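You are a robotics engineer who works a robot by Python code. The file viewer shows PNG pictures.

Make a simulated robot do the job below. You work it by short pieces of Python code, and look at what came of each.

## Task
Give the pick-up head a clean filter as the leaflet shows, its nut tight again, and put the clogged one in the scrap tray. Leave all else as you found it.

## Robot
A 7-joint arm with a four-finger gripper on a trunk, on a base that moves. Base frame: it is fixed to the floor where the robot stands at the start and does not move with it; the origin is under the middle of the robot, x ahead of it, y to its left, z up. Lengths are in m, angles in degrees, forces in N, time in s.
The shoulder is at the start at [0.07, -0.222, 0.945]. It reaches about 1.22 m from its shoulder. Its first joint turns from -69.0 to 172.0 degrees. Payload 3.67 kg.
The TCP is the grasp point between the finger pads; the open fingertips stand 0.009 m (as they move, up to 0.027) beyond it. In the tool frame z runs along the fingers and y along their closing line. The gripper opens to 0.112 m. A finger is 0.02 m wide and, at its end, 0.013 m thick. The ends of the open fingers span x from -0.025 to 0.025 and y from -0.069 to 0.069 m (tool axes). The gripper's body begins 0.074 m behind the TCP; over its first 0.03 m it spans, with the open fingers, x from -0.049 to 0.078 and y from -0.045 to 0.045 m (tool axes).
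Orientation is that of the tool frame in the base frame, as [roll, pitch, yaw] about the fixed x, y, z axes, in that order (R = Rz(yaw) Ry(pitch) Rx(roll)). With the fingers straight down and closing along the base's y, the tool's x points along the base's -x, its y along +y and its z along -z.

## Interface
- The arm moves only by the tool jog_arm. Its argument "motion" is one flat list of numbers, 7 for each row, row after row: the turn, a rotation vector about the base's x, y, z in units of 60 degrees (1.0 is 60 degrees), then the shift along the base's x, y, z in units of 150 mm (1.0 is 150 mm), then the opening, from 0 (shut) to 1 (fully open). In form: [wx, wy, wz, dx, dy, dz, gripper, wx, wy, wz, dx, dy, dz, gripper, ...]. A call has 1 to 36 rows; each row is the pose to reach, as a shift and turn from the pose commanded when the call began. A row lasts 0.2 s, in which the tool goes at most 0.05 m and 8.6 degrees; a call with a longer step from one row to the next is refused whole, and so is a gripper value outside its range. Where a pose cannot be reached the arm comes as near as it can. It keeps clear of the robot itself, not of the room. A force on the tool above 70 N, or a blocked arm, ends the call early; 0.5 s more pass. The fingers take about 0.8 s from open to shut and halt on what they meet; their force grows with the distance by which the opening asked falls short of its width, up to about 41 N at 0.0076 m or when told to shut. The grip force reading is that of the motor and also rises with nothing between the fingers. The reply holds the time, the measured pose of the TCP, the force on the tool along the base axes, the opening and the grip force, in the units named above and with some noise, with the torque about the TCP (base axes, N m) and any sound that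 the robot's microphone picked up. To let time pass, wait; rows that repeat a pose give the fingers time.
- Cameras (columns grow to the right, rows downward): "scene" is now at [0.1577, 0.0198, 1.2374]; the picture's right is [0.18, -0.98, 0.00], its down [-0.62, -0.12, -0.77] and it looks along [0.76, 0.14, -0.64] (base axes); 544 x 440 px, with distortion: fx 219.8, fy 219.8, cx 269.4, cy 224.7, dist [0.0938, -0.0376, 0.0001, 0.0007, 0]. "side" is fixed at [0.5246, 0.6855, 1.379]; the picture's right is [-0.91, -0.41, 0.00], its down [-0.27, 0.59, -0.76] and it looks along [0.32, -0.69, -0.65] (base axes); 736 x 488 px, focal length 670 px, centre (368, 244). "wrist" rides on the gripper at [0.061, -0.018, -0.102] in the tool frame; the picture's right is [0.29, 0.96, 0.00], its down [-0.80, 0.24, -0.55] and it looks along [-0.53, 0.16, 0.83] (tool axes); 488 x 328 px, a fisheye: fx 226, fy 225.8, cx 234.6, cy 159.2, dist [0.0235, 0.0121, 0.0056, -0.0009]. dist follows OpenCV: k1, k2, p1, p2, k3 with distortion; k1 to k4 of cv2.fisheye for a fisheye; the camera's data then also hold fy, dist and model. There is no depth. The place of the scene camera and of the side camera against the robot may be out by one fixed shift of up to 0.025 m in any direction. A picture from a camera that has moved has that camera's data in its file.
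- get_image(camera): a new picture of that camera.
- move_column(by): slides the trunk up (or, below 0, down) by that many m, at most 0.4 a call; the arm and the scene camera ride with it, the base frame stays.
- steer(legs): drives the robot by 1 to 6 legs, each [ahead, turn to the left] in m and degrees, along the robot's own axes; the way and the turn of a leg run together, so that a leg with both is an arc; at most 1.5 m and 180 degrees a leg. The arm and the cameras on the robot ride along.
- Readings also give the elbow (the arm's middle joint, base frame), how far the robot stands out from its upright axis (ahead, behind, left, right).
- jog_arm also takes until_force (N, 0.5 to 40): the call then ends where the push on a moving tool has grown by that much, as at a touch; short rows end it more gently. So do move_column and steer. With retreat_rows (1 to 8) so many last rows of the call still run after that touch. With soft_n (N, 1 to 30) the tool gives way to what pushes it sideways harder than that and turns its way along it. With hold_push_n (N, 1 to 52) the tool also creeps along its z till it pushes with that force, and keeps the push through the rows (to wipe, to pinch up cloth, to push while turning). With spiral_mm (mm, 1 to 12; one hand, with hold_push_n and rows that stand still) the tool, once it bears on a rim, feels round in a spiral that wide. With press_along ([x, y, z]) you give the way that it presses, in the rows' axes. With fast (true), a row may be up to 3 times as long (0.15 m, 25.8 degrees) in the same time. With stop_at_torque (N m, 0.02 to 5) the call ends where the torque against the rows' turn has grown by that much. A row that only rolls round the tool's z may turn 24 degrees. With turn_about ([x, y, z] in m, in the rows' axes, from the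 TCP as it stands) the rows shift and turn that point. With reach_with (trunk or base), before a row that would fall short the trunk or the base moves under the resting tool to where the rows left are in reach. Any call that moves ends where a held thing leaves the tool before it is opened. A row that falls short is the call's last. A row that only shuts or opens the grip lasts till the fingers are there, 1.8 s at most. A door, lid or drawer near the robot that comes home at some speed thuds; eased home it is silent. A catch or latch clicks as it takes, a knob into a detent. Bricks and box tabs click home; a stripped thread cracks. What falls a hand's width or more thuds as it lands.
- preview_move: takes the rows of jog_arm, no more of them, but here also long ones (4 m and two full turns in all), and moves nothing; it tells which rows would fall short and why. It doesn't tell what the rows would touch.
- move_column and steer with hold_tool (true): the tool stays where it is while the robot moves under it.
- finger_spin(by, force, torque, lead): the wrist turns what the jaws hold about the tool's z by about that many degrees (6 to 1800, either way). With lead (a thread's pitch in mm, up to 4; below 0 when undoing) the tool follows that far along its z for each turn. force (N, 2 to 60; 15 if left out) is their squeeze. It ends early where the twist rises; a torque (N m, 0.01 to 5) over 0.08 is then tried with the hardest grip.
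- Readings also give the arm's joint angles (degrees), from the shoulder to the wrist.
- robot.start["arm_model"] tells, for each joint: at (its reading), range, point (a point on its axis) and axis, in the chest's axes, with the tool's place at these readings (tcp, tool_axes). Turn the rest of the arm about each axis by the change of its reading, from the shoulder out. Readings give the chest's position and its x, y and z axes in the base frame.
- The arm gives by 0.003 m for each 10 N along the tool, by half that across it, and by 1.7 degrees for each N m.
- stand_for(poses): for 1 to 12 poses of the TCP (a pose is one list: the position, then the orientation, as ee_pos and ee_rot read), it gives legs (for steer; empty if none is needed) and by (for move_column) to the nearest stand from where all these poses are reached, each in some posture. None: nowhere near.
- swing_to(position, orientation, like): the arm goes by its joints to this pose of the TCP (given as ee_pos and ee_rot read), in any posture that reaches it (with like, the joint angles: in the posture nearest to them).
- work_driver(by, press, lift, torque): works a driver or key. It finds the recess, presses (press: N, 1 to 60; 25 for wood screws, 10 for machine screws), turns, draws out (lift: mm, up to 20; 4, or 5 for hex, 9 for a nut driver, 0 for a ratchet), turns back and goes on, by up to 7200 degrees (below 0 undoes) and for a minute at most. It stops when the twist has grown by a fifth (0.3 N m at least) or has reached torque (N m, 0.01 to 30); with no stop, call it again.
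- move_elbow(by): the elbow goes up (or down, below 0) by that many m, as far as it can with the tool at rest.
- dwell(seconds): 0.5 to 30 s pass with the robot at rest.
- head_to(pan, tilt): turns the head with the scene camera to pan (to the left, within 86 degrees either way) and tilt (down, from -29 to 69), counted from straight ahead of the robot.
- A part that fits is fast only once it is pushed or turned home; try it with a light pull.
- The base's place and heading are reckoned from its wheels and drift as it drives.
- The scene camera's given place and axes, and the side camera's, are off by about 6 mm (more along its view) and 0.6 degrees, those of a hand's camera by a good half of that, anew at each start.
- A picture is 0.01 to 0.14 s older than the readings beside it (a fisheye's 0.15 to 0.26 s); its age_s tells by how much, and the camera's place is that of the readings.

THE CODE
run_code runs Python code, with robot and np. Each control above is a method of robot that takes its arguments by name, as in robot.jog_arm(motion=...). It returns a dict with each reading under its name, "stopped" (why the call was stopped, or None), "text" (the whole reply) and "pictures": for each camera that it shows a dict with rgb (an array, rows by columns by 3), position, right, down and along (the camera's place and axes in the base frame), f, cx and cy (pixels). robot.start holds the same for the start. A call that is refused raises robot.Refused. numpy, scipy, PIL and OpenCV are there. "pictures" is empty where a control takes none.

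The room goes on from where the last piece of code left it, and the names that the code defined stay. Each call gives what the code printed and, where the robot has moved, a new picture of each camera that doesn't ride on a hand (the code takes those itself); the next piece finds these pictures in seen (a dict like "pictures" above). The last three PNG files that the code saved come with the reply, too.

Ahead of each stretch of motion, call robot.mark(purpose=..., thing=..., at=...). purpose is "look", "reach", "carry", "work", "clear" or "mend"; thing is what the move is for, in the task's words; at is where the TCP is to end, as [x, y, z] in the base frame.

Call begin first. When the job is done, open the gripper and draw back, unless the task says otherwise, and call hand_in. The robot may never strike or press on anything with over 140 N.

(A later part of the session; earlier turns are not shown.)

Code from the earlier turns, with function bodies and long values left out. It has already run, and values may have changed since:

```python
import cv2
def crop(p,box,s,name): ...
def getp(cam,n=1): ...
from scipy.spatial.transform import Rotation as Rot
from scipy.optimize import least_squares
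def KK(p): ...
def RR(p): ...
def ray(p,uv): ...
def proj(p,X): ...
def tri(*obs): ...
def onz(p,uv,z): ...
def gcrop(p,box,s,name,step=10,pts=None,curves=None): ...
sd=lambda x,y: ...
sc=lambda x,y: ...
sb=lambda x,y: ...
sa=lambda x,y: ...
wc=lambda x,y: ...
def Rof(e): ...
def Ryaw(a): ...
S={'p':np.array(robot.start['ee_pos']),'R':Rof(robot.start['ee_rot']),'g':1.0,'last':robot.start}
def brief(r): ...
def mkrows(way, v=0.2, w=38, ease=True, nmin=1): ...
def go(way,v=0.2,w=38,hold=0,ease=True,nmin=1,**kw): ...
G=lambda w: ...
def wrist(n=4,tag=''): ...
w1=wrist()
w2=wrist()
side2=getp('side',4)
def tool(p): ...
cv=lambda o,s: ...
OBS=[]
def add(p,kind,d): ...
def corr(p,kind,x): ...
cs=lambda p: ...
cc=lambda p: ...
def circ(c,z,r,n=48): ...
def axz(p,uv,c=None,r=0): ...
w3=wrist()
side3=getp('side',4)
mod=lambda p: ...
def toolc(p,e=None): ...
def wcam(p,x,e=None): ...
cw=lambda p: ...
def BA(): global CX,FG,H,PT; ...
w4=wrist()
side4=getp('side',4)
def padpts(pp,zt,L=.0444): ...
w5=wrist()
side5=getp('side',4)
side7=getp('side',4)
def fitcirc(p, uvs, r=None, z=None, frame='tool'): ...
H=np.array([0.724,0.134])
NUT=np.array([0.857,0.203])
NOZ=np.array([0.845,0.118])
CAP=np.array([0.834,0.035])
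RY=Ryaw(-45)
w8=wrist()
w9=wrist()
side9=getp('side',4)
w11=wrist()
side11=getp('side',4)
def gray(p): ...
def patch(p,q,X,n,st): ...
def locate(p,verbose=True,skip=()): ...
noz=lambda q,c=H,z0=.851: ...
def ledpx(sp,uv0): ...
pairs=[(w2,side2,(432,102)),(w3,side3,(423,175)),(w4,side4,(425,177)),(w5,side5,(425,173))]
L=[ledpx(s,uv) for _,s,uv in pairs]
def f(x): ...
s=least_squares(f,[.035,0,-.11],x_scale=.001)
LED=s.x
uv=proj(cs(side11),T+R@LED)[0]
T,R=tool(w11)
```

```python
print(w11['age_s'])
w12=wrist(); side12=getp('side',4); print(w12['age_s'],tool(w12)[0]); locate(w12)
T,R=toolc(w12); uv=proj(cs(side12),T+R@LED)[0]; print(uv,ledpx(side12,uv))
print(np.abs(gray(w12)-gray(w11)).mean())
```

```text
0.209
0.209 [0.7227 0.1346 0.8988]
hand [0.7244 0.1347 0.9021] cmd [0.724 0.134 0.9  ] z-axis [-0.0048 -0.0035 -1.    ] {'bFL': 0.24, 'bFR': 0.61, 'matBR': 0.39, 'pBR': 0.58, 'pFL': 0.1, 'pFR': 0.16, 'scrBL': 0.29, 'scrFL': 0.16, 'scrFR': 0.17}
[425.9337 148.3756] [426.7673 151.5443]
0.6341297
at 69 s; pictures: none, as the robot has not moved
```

```python
S['p']=S['p']+[-0.0004,0.0006,-0.001]
def look(tag=''):
    w=wrist(tag=tag); s=getp('side',4); w['side']=s; w['cmd']=S['p'].copy(); locate(w)
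    T,R=toolc(w); uv=proj(cs(s),T+R@LED)[0]; l=ledpx(s,uv)
    print(' reading',tool(w)[0],'led resid',None if l is None else l-uv); return w
robot.mark(purpose='reach',thing='nozzle',at=[*H,0.882])
r=go([([*H,0.8815],RY,G(.038))],v=0.04)
r=go([(None,None,G(0.0235))],hold=2)
wn0=look('nozzle seated, gripped')
gcrop(wn0,(140,20,340,230),4.5,'a.png',curves=noz(cw(wn0)))
gcrop(wn0['side'],(360,200,470,310),7,'b.png',pts=proj(cs(side12),padpts(wn0,.025)))
```

```text
t 70.1 pos [0.7249, 0.1334, 0.8831] rot [-179.8, 0.0, 134.8] F [0.2, 0.7, 0.0] M [0.02, 0.0, 0.0] op 0.0371 gf 0.0 stop None
t 71.5 pos [0.7261, 0.1355, 0.8834] rot [-179.8, 0.0, 134.8] F [-0.8, 0.7, 0.4] M [0.0, -0.01, 0.0] op 0.0275 gf 20.0 stop None
hand [0.7257 0.1348 0.8824] cmd [0.724  0.134  0.8815] z-axis [-0.0066 -0.0021 -1.    ] {'bFL': 0.37, 'leafL': 0.43, 'matBL': 0.27, 'matBR': 0.26, 'matFL': 0.62, 'pBL': 0.95, 'pFL': 0.19, 'pFR': 0.2, 'scrFL': 0.24, 'scrFR': 0.06}
 reading [0.7251 0.1351 0.8818] led resid [0.4838 0.1899]
at 72 s; pictures: scene, side, a.png, b.png
```

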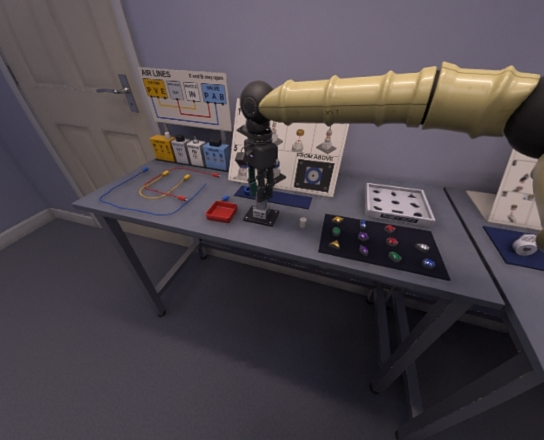

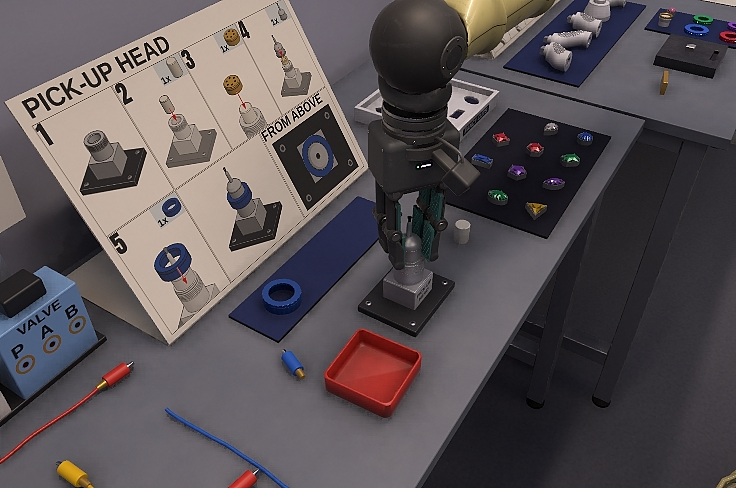

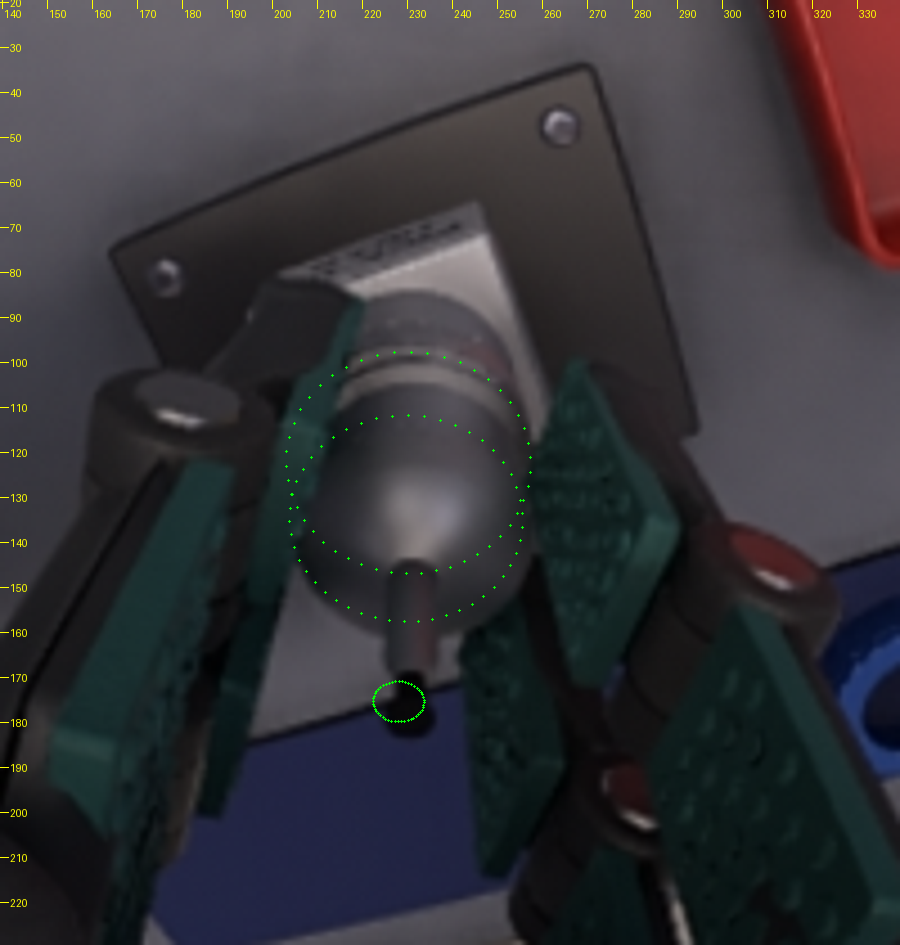

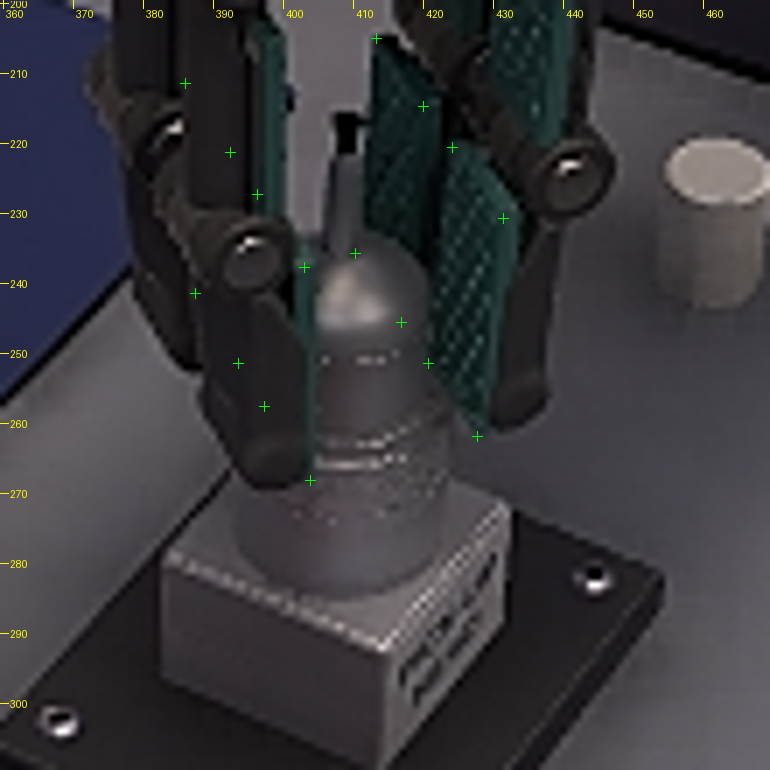

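```python
S['p']=S['p']+[0.0012,0.0006,0.0006]
robot.mark(purpose='carry',thing='nozzle',at=[*NOZ,0.818])
r=go([([*H,0.8835],RY,None),([*H,0.922],RY,None)],v=0.035,hold=2)
wn1=look('nozzle lifted')
gcrop(wn1,(140,20,340,230),4.5,'a.png',curves=[proj(cw(wn1),circ(H,.851,.0175))])
gcrop(wn1['side'],(365,180,465,300),8,'b.png')
```

```text
t 73.4 pos [0.7246, 0.1319, 0.9235] rot [-179.8, 0.0, 134.8] F [0.8, 0.1, -0.2] M [0.03, 0.0, 0.01] op 0.0275 gf 19.7 stop None
hand [0.7236 0.1327 0.9227] cmd [0.724 0.134 0.922] z-axis [-0.0047 -0.0027 -1.    ] {'bFL': 0.24, 'bFR': 0.73, 'leafL': 0.36, 'matBL': 0.16, 'matBR': 0.37, 'matFL': 0.63, 'pBL': 0.65, 'pFL': 0.16, 'pFR': 0.25, 'scrBL': 0.28, 'scrFL': 0.25, 'scrFR': 0.05}
 reading [0.7221 0.1317 0.9227] led resid [0.7075 0.4975]
at 73 s; pictures: scene, side, a.png, b.png
```

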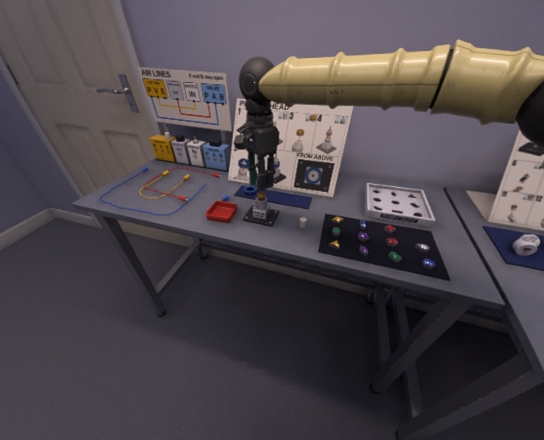

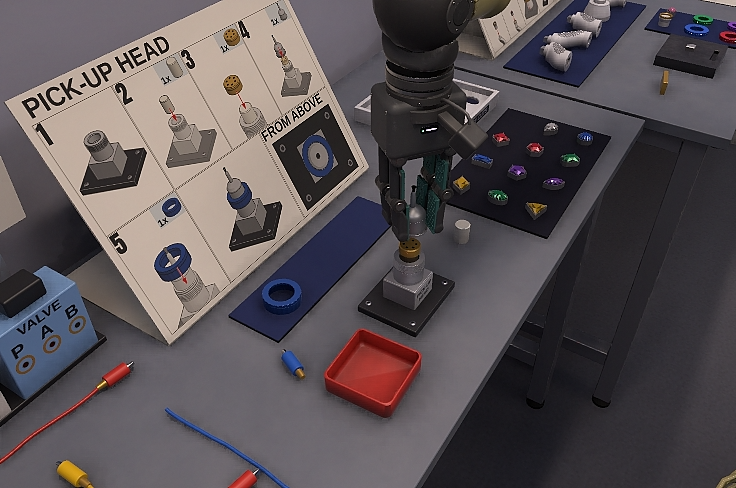

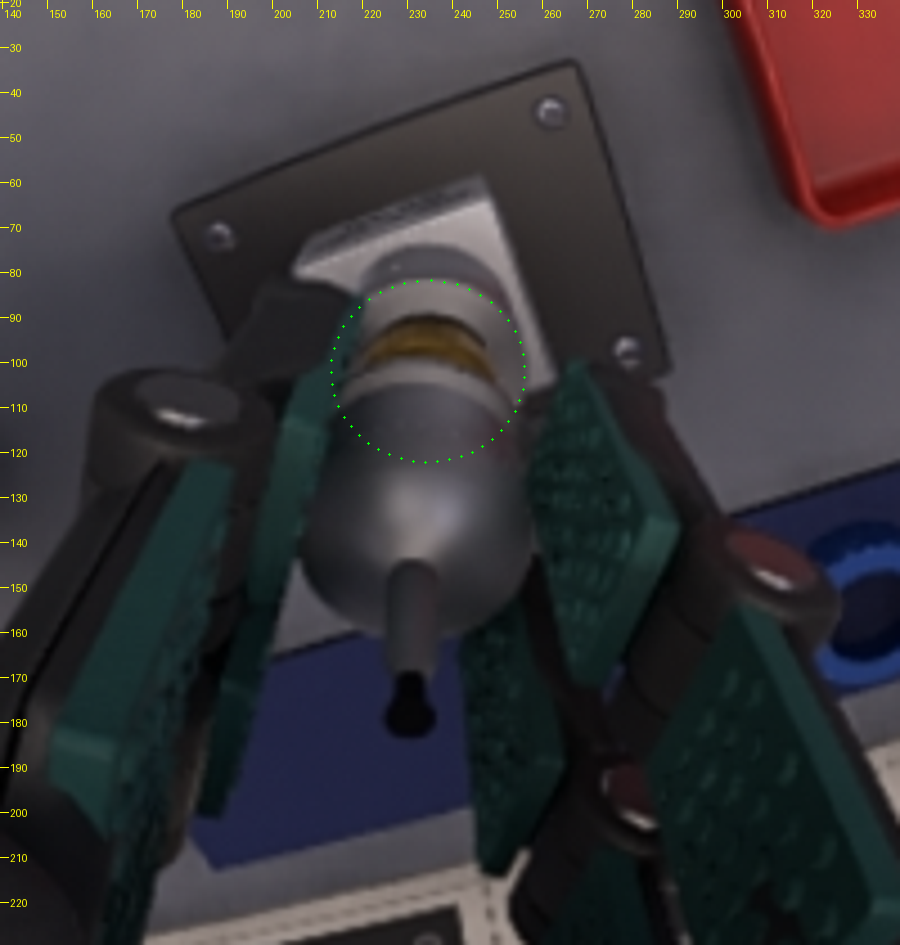

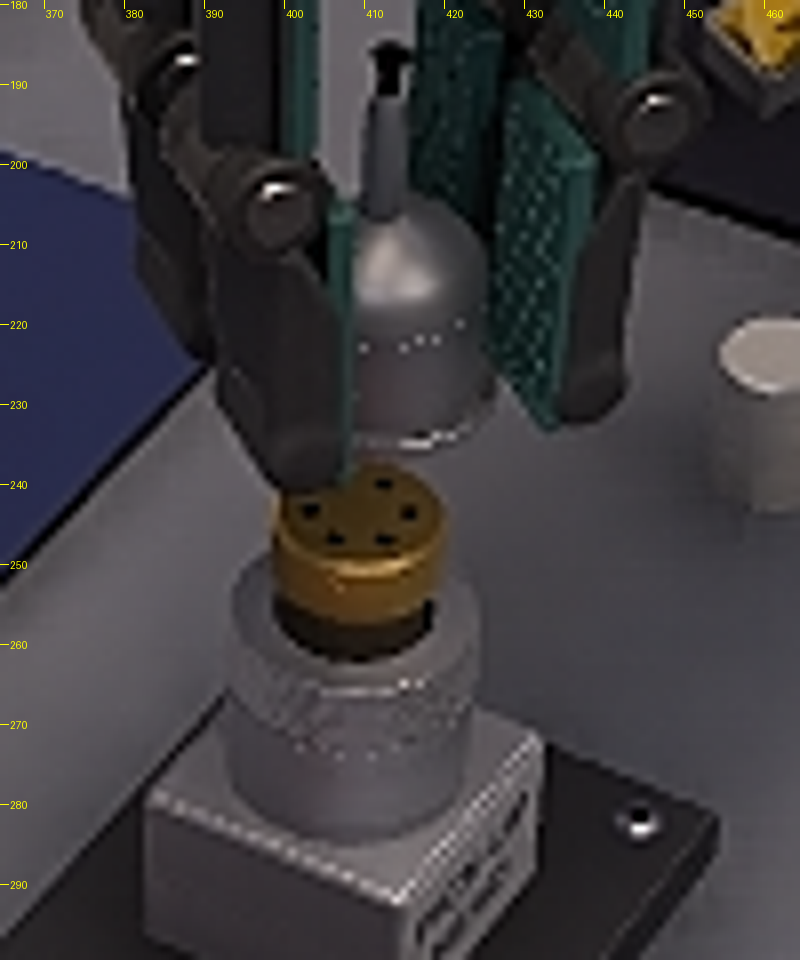

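```python
def touch(xy,zt,f=2.5,v=0.008):
    r=go([([*xy,zt],None,None)],v=v,ease=False,until_force=f)
    if r['stopped']:
        w=robot.get_image(camera='wrist')['pictures']['wrist']
        S['p']=np.array([*xy,.5*(r['ee_pos'][2]-.0009+tool(w)[0][2])])
    return r
def go(way,v=0.2,w=38,hold=0,ease=True,nmin=1,**kw):
    rows,end=mkrows(way,v,w,ease,nmin); rows+= [rows[-1]]*hold
    r=robot.jog_arm(motion=[float(x) for q in rows for x in q],**kw)
    S['p'],S['R'],S['g']=end; S['last']=r; brief(r)
    for l in r['text'].split('\n'):
        if l.split(':')[0] not in ('time_s','ee_pos','ee_rot','ft_force','moment','opening','gripper_force','joint angles','elbow','trunk travel left (down, up)','robot x, y, heading','stands out','chest position','chest axes','head pan, tilt',"joints allow a turn about the tool's z of"): print('   ',l)
    if r['stopped']:
        S['p']=np.array(r['ee_pos'])-[.0012,0,.0009]
        if not kw: raise RuntimeError('stopped')
    return r
robot.mark(purpose='carry',thing='nozzle',at=[*NOZ,0.818])
r=go([([0.775,0.127,0.92],None,None),([0.83,0.120,0.885],None,None),([*NOZ,0.85],None,None),([*NOZ,0.825],None,None)],v=0.15)
r=touch(NOZ,0.813)
wn2=wrist(); s=getp('side',2); print(S['p'])
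gcrop(wn2,(140,20,340,230),4,'a.png')
gcrop(s,(260,190,380,300),7,'b.png')
```

```text
t 75.5 pos [0.8474, 0.1164, 0.8259] rot [179.9, 0.1, 134.9] F [0.2, -0.2, 0.0] M [-0.03, -0.02, 0.0] op 0.0275 gf 19.8 stop None
t 77.7 pos [0.8456, 0.1173, 0.8172] rot [180.0, 0.1, 134.9] F [-0.4, 0.0, 0.6] M [-0.01, 0.04, -0.01] op 0.0275 gf 19.6 stop stopped in row 8: the force on the tool changed by as much as was asked; the commanded pose now lies on the row's line, as far along as the tool got
    stopped in row 8: the force on the tool changed by as much as was asked; the commanded pose now lies on the row's line, as far along as the tool got
[0.845  0.118  0.8167]
at 78 s; pictures: scene, side, a.png, b.png
```

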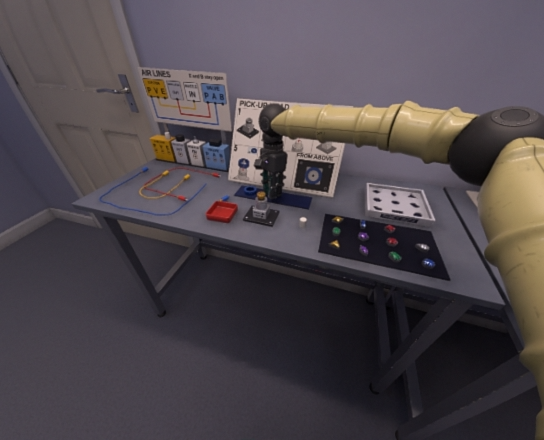

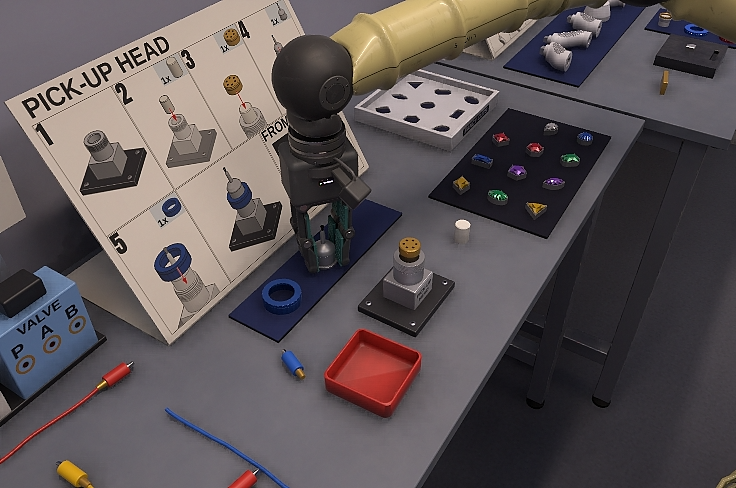

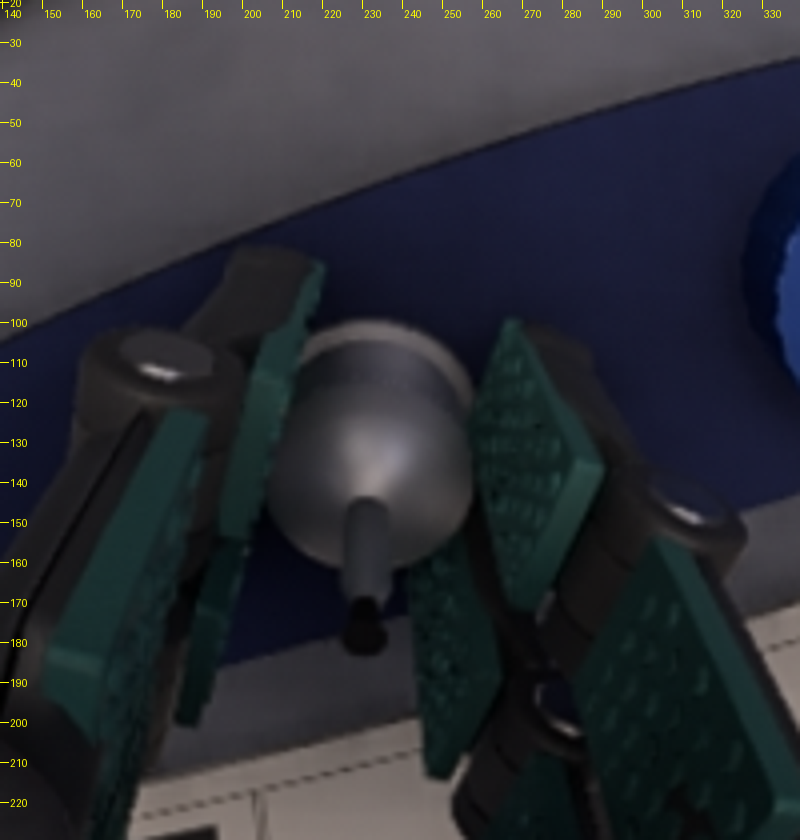

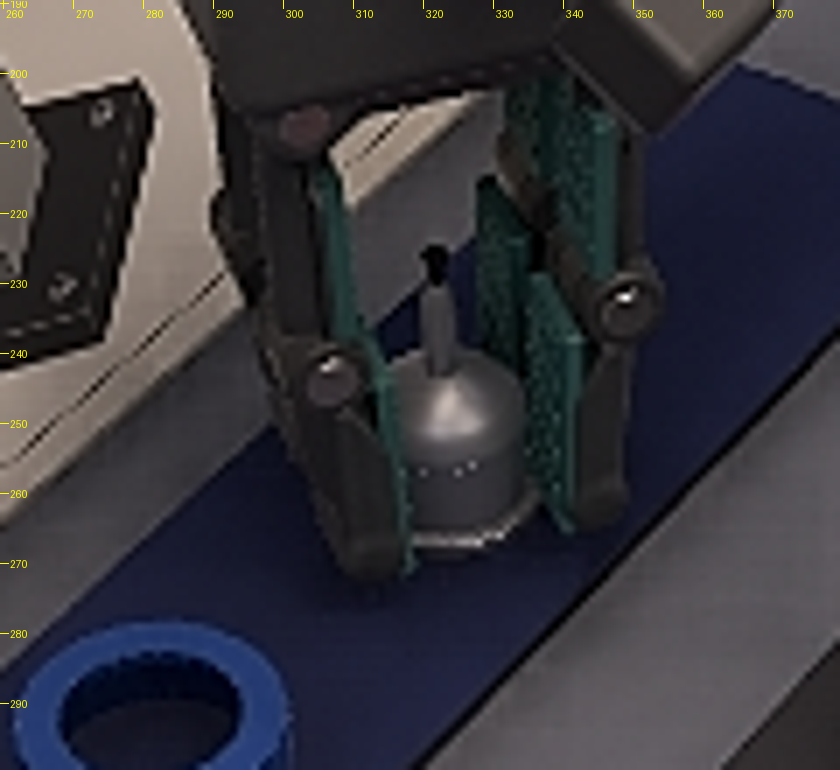

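```python
Z_noz=S['p'][2]
k=cv((365,180),8); s7=cs(side7)
for n,uv,r in [('capL',k(273,530),0),('capR',k(447,530),0),('top front',k(360,564),.012),('bot front',k(358,624),.0125),('bore front',k(356,662),.0115),('body front',k(356,690),.0175),('top centre',k(360,512),0)]: print(n,axz(s7,uv,r=r))
robot.mark(purpose='clear',thing='nozzle',at=[*NOZ,0.885])
r=go([(None,None,G(0.043))])
robot.mark(purpose='reach',thing='brass cap',at=[*H,0.886])
r=go([([*NOZ,0.885],None,None),([0.82,0.121,0.915],None,None),([0.76,0.129,0.925],None,G(.04)),([*H,0.918],None,None),([*H,0.902],None,None)],v=0.15,hold=3)
wc0=look('above cap')
cap=lambda q,c=H,z0=.858:[proj(q,circ(c,z0+z,r)) for z,r in [(0,.0125),(0.012,.012)]]
gcrop(wc0,(170,50,300,180),7,'a.png',curves=cap(cw(wc0))+[proj(cw(wc0),circ(H,.851,.0175))])
gcrop(s,(375,220,445,300),10,'b.png',curves=cap(s7))
```

```text
capL (0.8654, 0.0116)
capR (0.867, -0.0129)
top front (0.87, -0.0009)
bot front (0.8593, -0.001)
bore front (0.8512, -0.001)
body front (0.8513, -0.0012)
top centre (0.8693, -0.0005)
t 78.6 pos [0.846, 0.1169, 0.8176] rot [180.0, 0.0, 134.9] F [0.3, 1.2, 0.6] M [-0.01, 0.0, -0.02] op 0.0427 gf 0.1 stop None
    mean force: [-0.14, 0.08, 0.45]
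t 81.1 pos [0.7245, 0.1334, 0.9028] rot [179.9, 0.0, 134.9] F [0.1, 0.5, 1.2] M [0.02, 0.02, 0.03] op 0.0394 gf 0.1 stop None
    mean force: [0.06, 0.17, 0.16]
hand [0.7229 0.1333 0.903 ] cmd [0.724 0.134 0.902] z-axis [-0.0003  0.0011 -1.    ] {'bFL': 0.29, 'leafL': 0.43, 'matBL': 0.39, 'matBR': 0.14, 'matFL': 0.63, 'pBR': 0.27, 'pFL': 0.17, 'pFR': 0.13, 'scrBR': 0.14, 'scrFL': 0.31, 'scrFR': 0.07}
 reading [0.7224 0.133  0.9022] led resid [0.2421 0.4997]
at 81 s; pictures: scene, side, a.png, b.png
```

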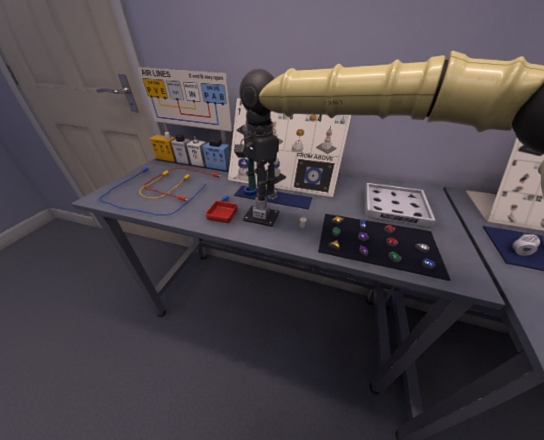

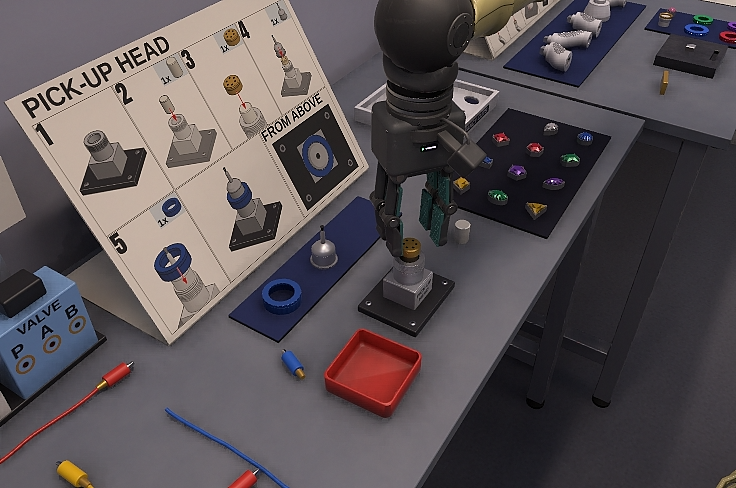

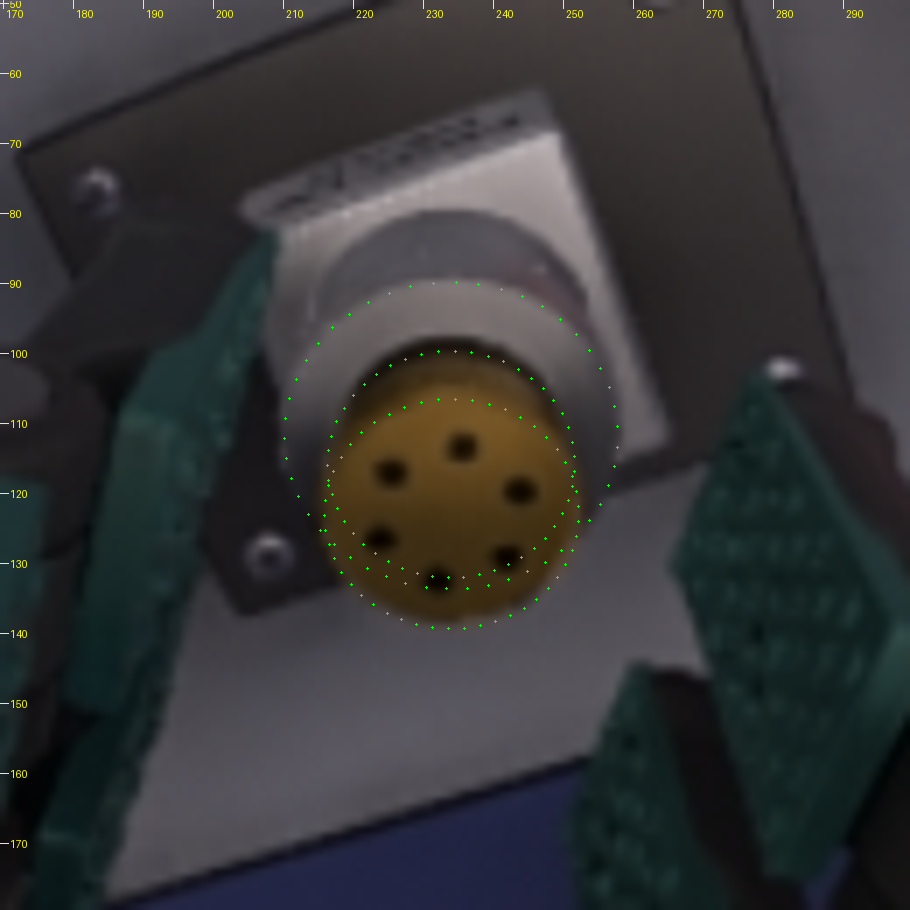

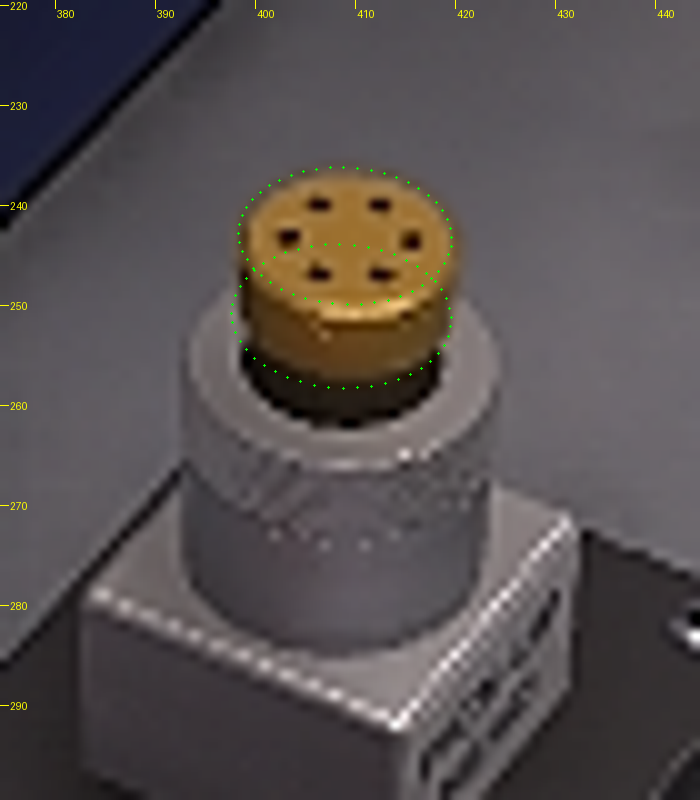

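```python
S['p']=S['p']+[-0.0004,-0.0005,0.0007]
robot.mark(purpose='reach',thing='brass cap',at=[*H,0.886])
r=go([([*H,0.886],RY,G(.032))],v=0.03,hold=2)
wc1=look('around cap')
gcrop(wc1,(160,60,300,200),6,'a.png',curves=cap(cw(wc1),z0=.859),pts=proj(cw(wc1),padpts(wc1,.025)))
```

```text
t 82.4 pos [0.7253, 0.1326, 0.8864] rot [179.9, 0.0, 134.9] F [-0.2, 0.7, 0.5] M [0.01, 0.0, 0.01] op 0.0327 gf 0.0 stop None
    mean force: [0.46, 0.32, 0.06]
hand [0.725  0.1332 0.8855] cmd [0.724 0.134 0.886] z-axis [-0.0018  0.0013 -1.    ] {'bFL': 0.27, 'leafL': 0.46, 'matBL': 0.32, 'matBR': 0.26, 'matFL': 0.84, 'pFL': 0.12, 'pFR': 0.06, 'scrBR': 0.13, 'scrFL': 0.16, 'scrFR': 0.26}
 reading [0.7233 0.1334 0.8855] led resid [0.5965 0.4235]
at 82 s; pictures: scene, side, a.png
```

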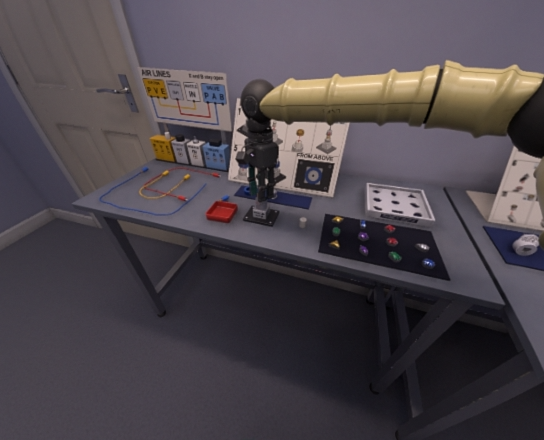

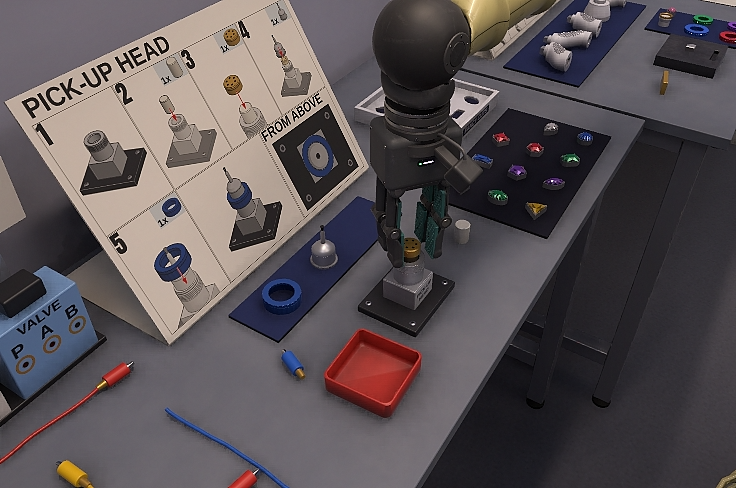

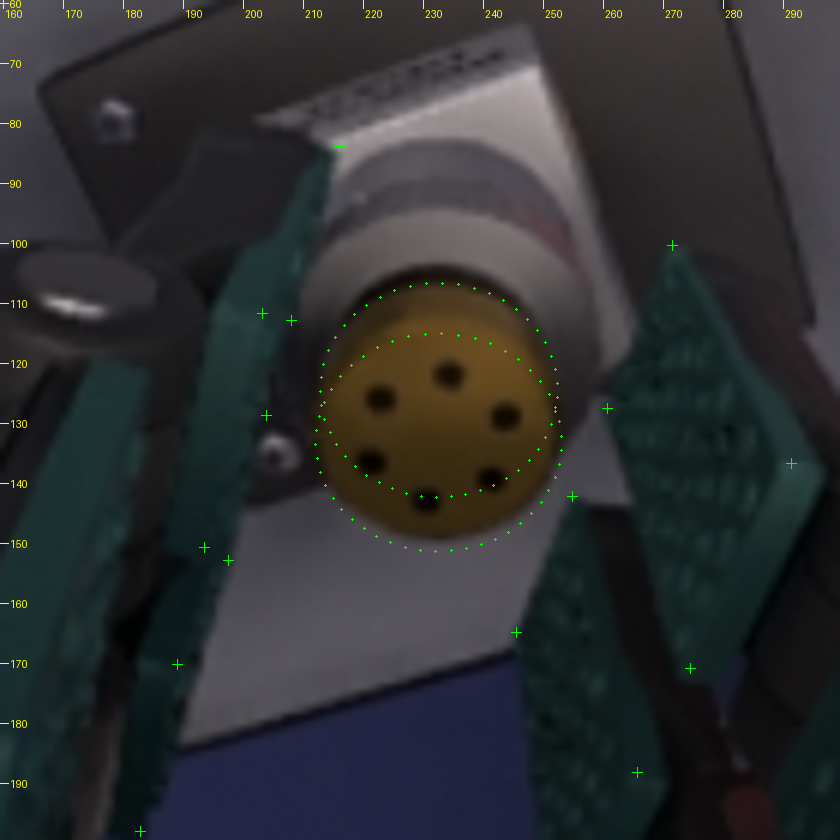

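```python
S['p']=S['p']+[0.0007,-0.0007,0]
r=go([([0.7238,0.1341,0.886],RY,G(.018))],nmin=3,hold=3)
wc2=look('cap seated gripped')
robot.mark(purpose='carry',thing='brass cap',at=[*CAP,0.814])
r=go([([0.7243,0.1344,0.912],RY,None)],v=0.03,hold=2)
wc3=look('cap lifted')
gcrop(wc2,(160,60,300,200),5,'a.png',curves=cap(cw(wc2),z0=.859))
gcrop(wc3,(160,60,300,200),5,'b.png')
gcrop(wc3['side'],(375,200,455,300),8,'c.png')
```

```text
t 84.4 pos [0.7243, 0.1336, 0.8861] rot [179.9, -0.1, 134.9] F [-0.3, 0.4, 1.3] M [0.0, 0.01, -0.04] op 0.0225 gf 17.7 stop None
    mean force: [-0.21, 0.2, 0.13]
hand [0.7232 0.1341 0.8858] cmd [0.7238 0.1341 0.886 ] z-axis [-0.0012  0.0019 -1.    ] {'bFL': 0.18, 'leafL': 0.43, 'matBL': 0.27, 'matBR': 0.26, 'matFL': 0.74, 'pBL': 0.39, 'pFL': 0.19, 'pFR': 0.13, 'scrFL': 0.26, 'scrFR': 0.06}
 reading [0.7214 0.1337 0.8857] led resid [ 0.4988 -0.0331]
t 86.1 pos [0.7241, 0.1344, 0.9121] rot [179.9, -0.1, 134.9] F [0.4, 0.2, -0.6] M [0.0, -0.03, 0.03] op 0.0225 gf 18.0 stop None
    mean force: [0.15, -0.27, 0.24]
hand [0.7239 0.1348 0.9111] cmd [0.7243 0.1344 0.912 ] z-axis [-0.0017  0.0024 -1.    ] {'bFL': 0.05, 'leafL': 0.47, 'matBL': 0.26, 'matBR': 0.21, 'matFL': 0.45, 'pBL': 0.38, 'pFL': 0.03, 'pFR': 0.32, 'scrBL': 0.1, 'scrFL': 0.16, 'scrFR': 0.01}
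 reading [0.7223 0.1357 0.9112] led resid [0.9575 0.3508]
at 86 s; pictures: scene, side, a.png, b.png, c.png
```

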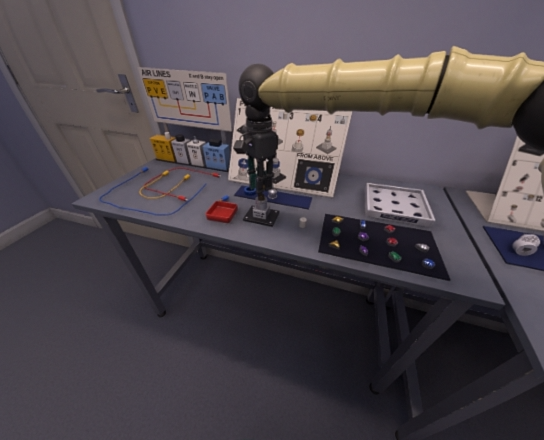

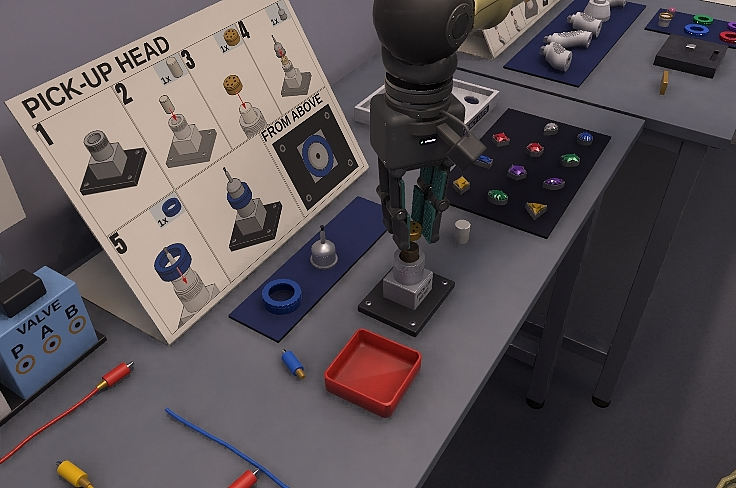

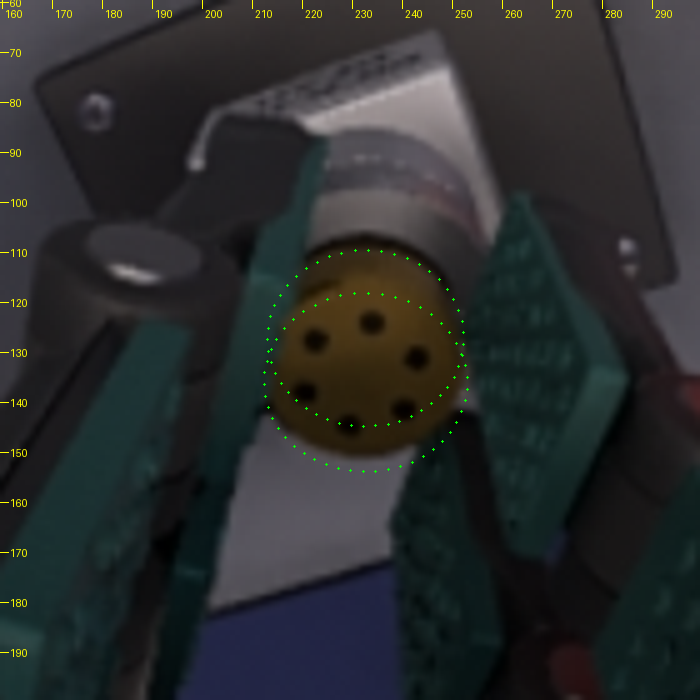

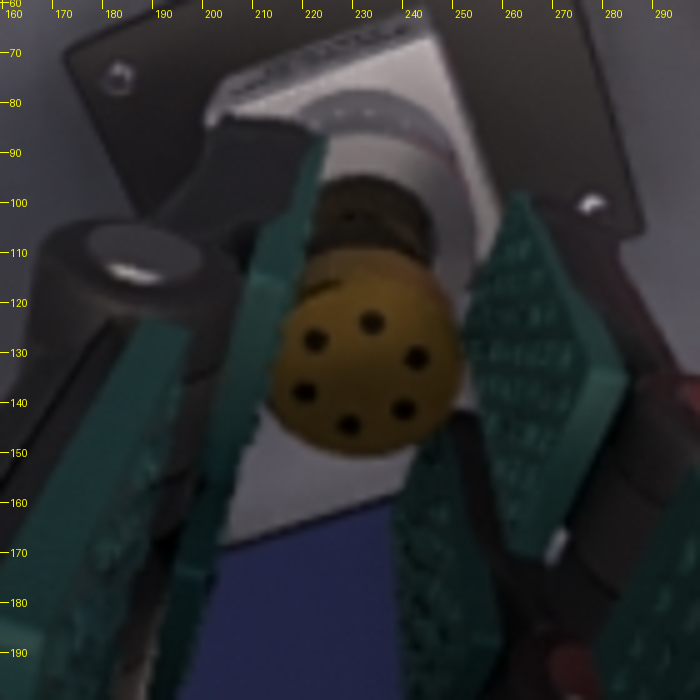

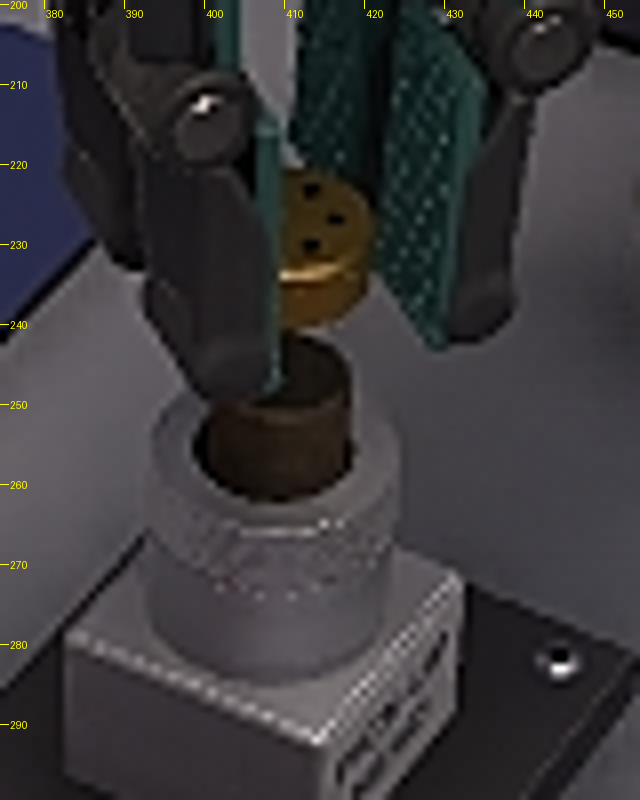

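```python
robot.mark(purpose='carry',thing='brass cap',at=[*CAP,0.813])
r=go([([0.765,0.085,0.912],None,None),([0.818,0.042,0.88],None,None),([*CAP,0.845],None,None),([*CAP,0.820],None,None)],v=0.15)
r=touch(CAP,0.808)
wc4=wrist(); s=getp('side',4); print(S['p']); Z_cap=S['p'][2]
side_oldfilter=s
gcrop(wc4,(160,60,300,200),5,'a.png')
gcrop(s,(330,180,445,300),8,'b.png',curves=[proj(s7,circ(H,.867,.01,24))])
```

```text
t 88.2 pos [0.8342, 0.0359, 0.8203] rot [179.8, -0.1, 134.9] F [0.1, 0.4, -1.2] M [0.04, -0.01, -0.01] op 0.022 gf 18.1 stop None
t 90.0 pos [0.8343, 0.0358, 0.8143] rot [179.9, -0.1, 134.9] F [0.5, 1.0, 0.5] M [0.03, 0.02, 0.0] op 0.0225 gf 18.3 stop stopped in row 7: the force on the tool changed by as much as was asked; the commanded pose now lies on the row's line, as far along as the tool got
    stopped in row 7: the force on the tool changed by as much as was asked; the commanded pose now lies on the row's line, as far along as the tool got
[0.834 0.035 0.813]
at 90 s; pictures: scene, side, a.png, b.png
```

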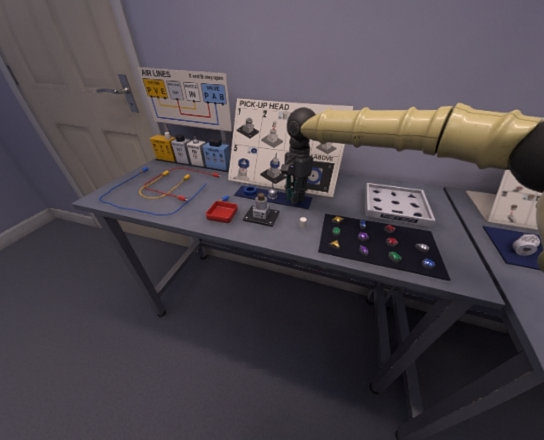

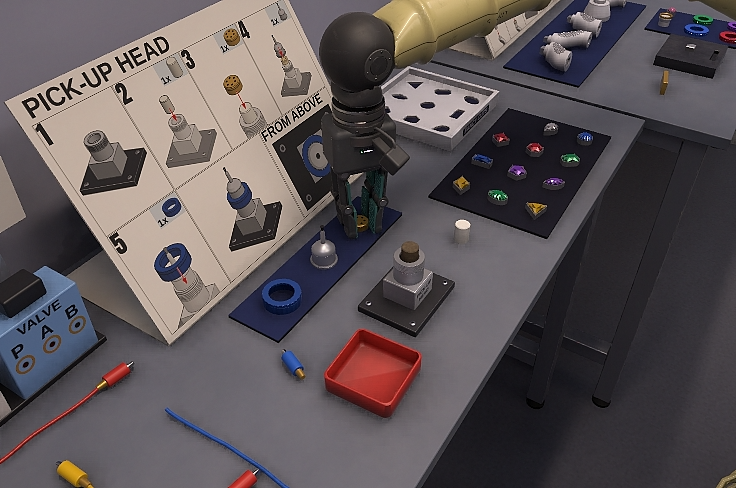

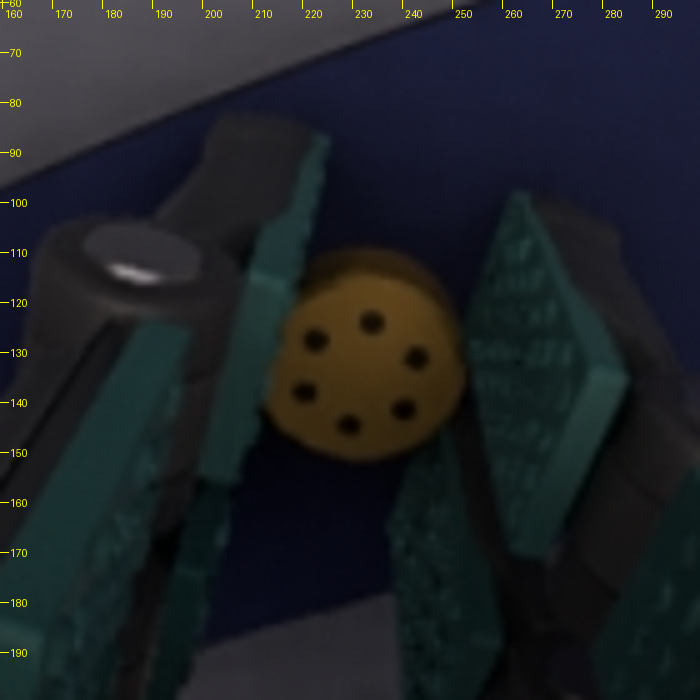

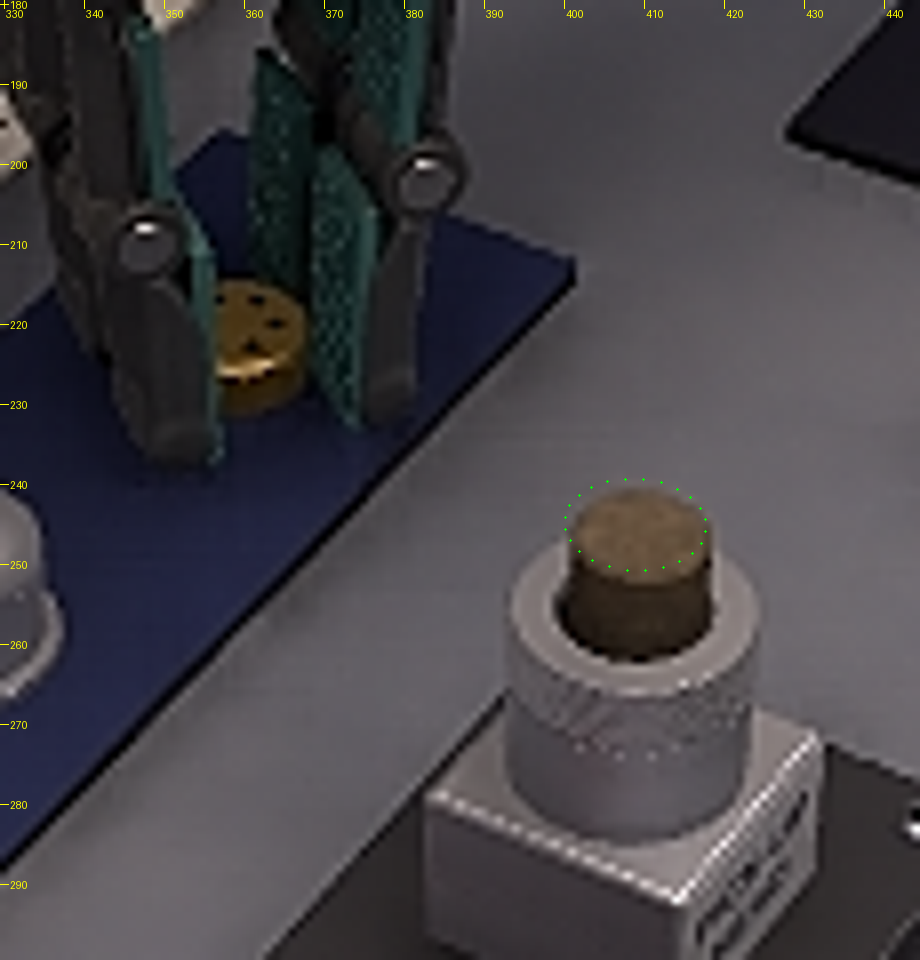

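```python
def mkrows(way,v=0.2,w=38,ease=True,nmin=1):
    pts=[(S['p'],S['R'],S['g'])]; vs=[]
    for q in way:
        p,R,g=q[:3]; vs.append(q[3] if len(q)>3 else v)
        a=pts[-1]; pts.append((a[0] if p is None else np.array(p,float),a[1] if R is None else R,a[2] if g is None else g))
    T=[max(np.linalg.norm(b[0]-a[0])/vv,np.degrees((b[1]*a[1].inv()).magnitude())/w,1e-3) for a,b,vv in zip(pts,pts[1:],vs)]
    C=np.r_[0,np.cumsum(T)]
    n=max(nmin,int(np.ceil(C[-1]/0.2+(1 if ease else 0))))
    wt=np.ones(n)
    if ease and n>2: wt[0]=wt[-1]=.5
    ts=np.cumsum(wt)/wt.sum()*C[-1]; rows=[]
    for t in ts:
        i=min(np.searchsorted(C,t,side='left')-1,len(T)-1); i=max(i,0); s=min(1,(t-C[i])/T[i]); a,b=pts[i],pts[i+1]
        p=a[0]+(b[0]-a[0])*s; R=Rot.from_rotvec((b[1]*a[1].inv()).as_rotvec()*s)*a[1]; g=a[2]+(b[2]-a[2])*s
        rows.append(list(np.degrees((R*S['R'].inv()).as_rotvec())/60)+list((p-S['p'])/.15)+[float(np.clip(g,0,1))])
    return rows,pts[-1]
robot.mark(purpose='clear',thing='brass cap',at=[*CAP,0.845])
r=go([(None,None,G(0.034))])
robot.mark(purpose='reach',thing='clogged filter',at=[*H,0.88])
r=go([([*CAP,0.845],None,None),([0.818,0.045,0.885],None,None),([0.765,0.095,0.918],None,None),([0.73,0.128,0.915],None,None,.1),([*H,0.905],None,None,.05),([*H,0.8797],None,G(.03),.035)],v=0.15,hold=2)
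wf0=look('around old filter')
fil=lambda q,c=H,z0=.865:[proj(q,circ(c,z0,.01,32))]
gcrop(wf0,(160,60,300,200),6,'a.png',curves=fil(cw(wf0))+[proj(cw(wf0),circ(H,.851,.0175))])
# tray
tr={'BL':(sb(228,668),wc(676,389)),'BR':(sb(228,668),)}
for n,a,b in [('BR',sb(228,672),wc(571,349)),('FR',sb(500,790),wc(622,231)),('FL',sb(345,1020),wc(739,288)),('BL',sb(66,885),wc(679,389))]: print(n,tri((s7,a),(cw(w1),b)))
print(onz(s7,sb(235,742),.786),onz(s7,sb(340,1068),.783))
```

```text
t 90.7 pos [0.8345, 0.0354, 0.8139] rot [179.9, -0.1, 134.9] F [-0.1, -0.2, -0.7] M [0.02, 0.01, -0.01] op 0.0333 gf 0.1 stop None
    mean force: [-0.31, 0.0, 0.19]
t 94.0 pos [0.7254, 0.1334, 0.881] rot [179.9, 0.0, 134.9] F [-0.4, -0.4, -0.2] M [0.02, 0.0, 0.01] op 0.0308 gf 0.2 stop None
    mean force: [-0.39, -0.06, 0.12]
hand [0.7241 0.1346 0.8797] cmd [0.724  0.134  0.8797] z-axis [-0.0007  0.     -1.    ] {'bFL': 0.18, 'leafL': 0.45, 'matBL': 0.33, 'matBR': 0.34, 'matFL': 0.84, 'pFL': 0.13, 'pFR': 0.09, 'scrFL': 0.22, 'scrFR': 0.11}
 reading [0.7217 0.1339 0.8794] led resid [ 0.9373 -0.345 ]
BR (array([0.7452, 0.2218, 0.8061]), [0.0003, 0.0003])
FR (array([0.6697, 0.2269, 0.8022]), [0.0015, 0.0015])
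FL (array([0.6784, 0.3036, 0.804 ]), [0.0003, 0.0003])
BL (array([0.7524, 0.2964, 0.806 ]), [0.001, 0.001])
[0.7413 0.226  0.786 ] [0.6803 0.3019 0.783 ]
at 94 s; pictures: scene, side, a.png
```

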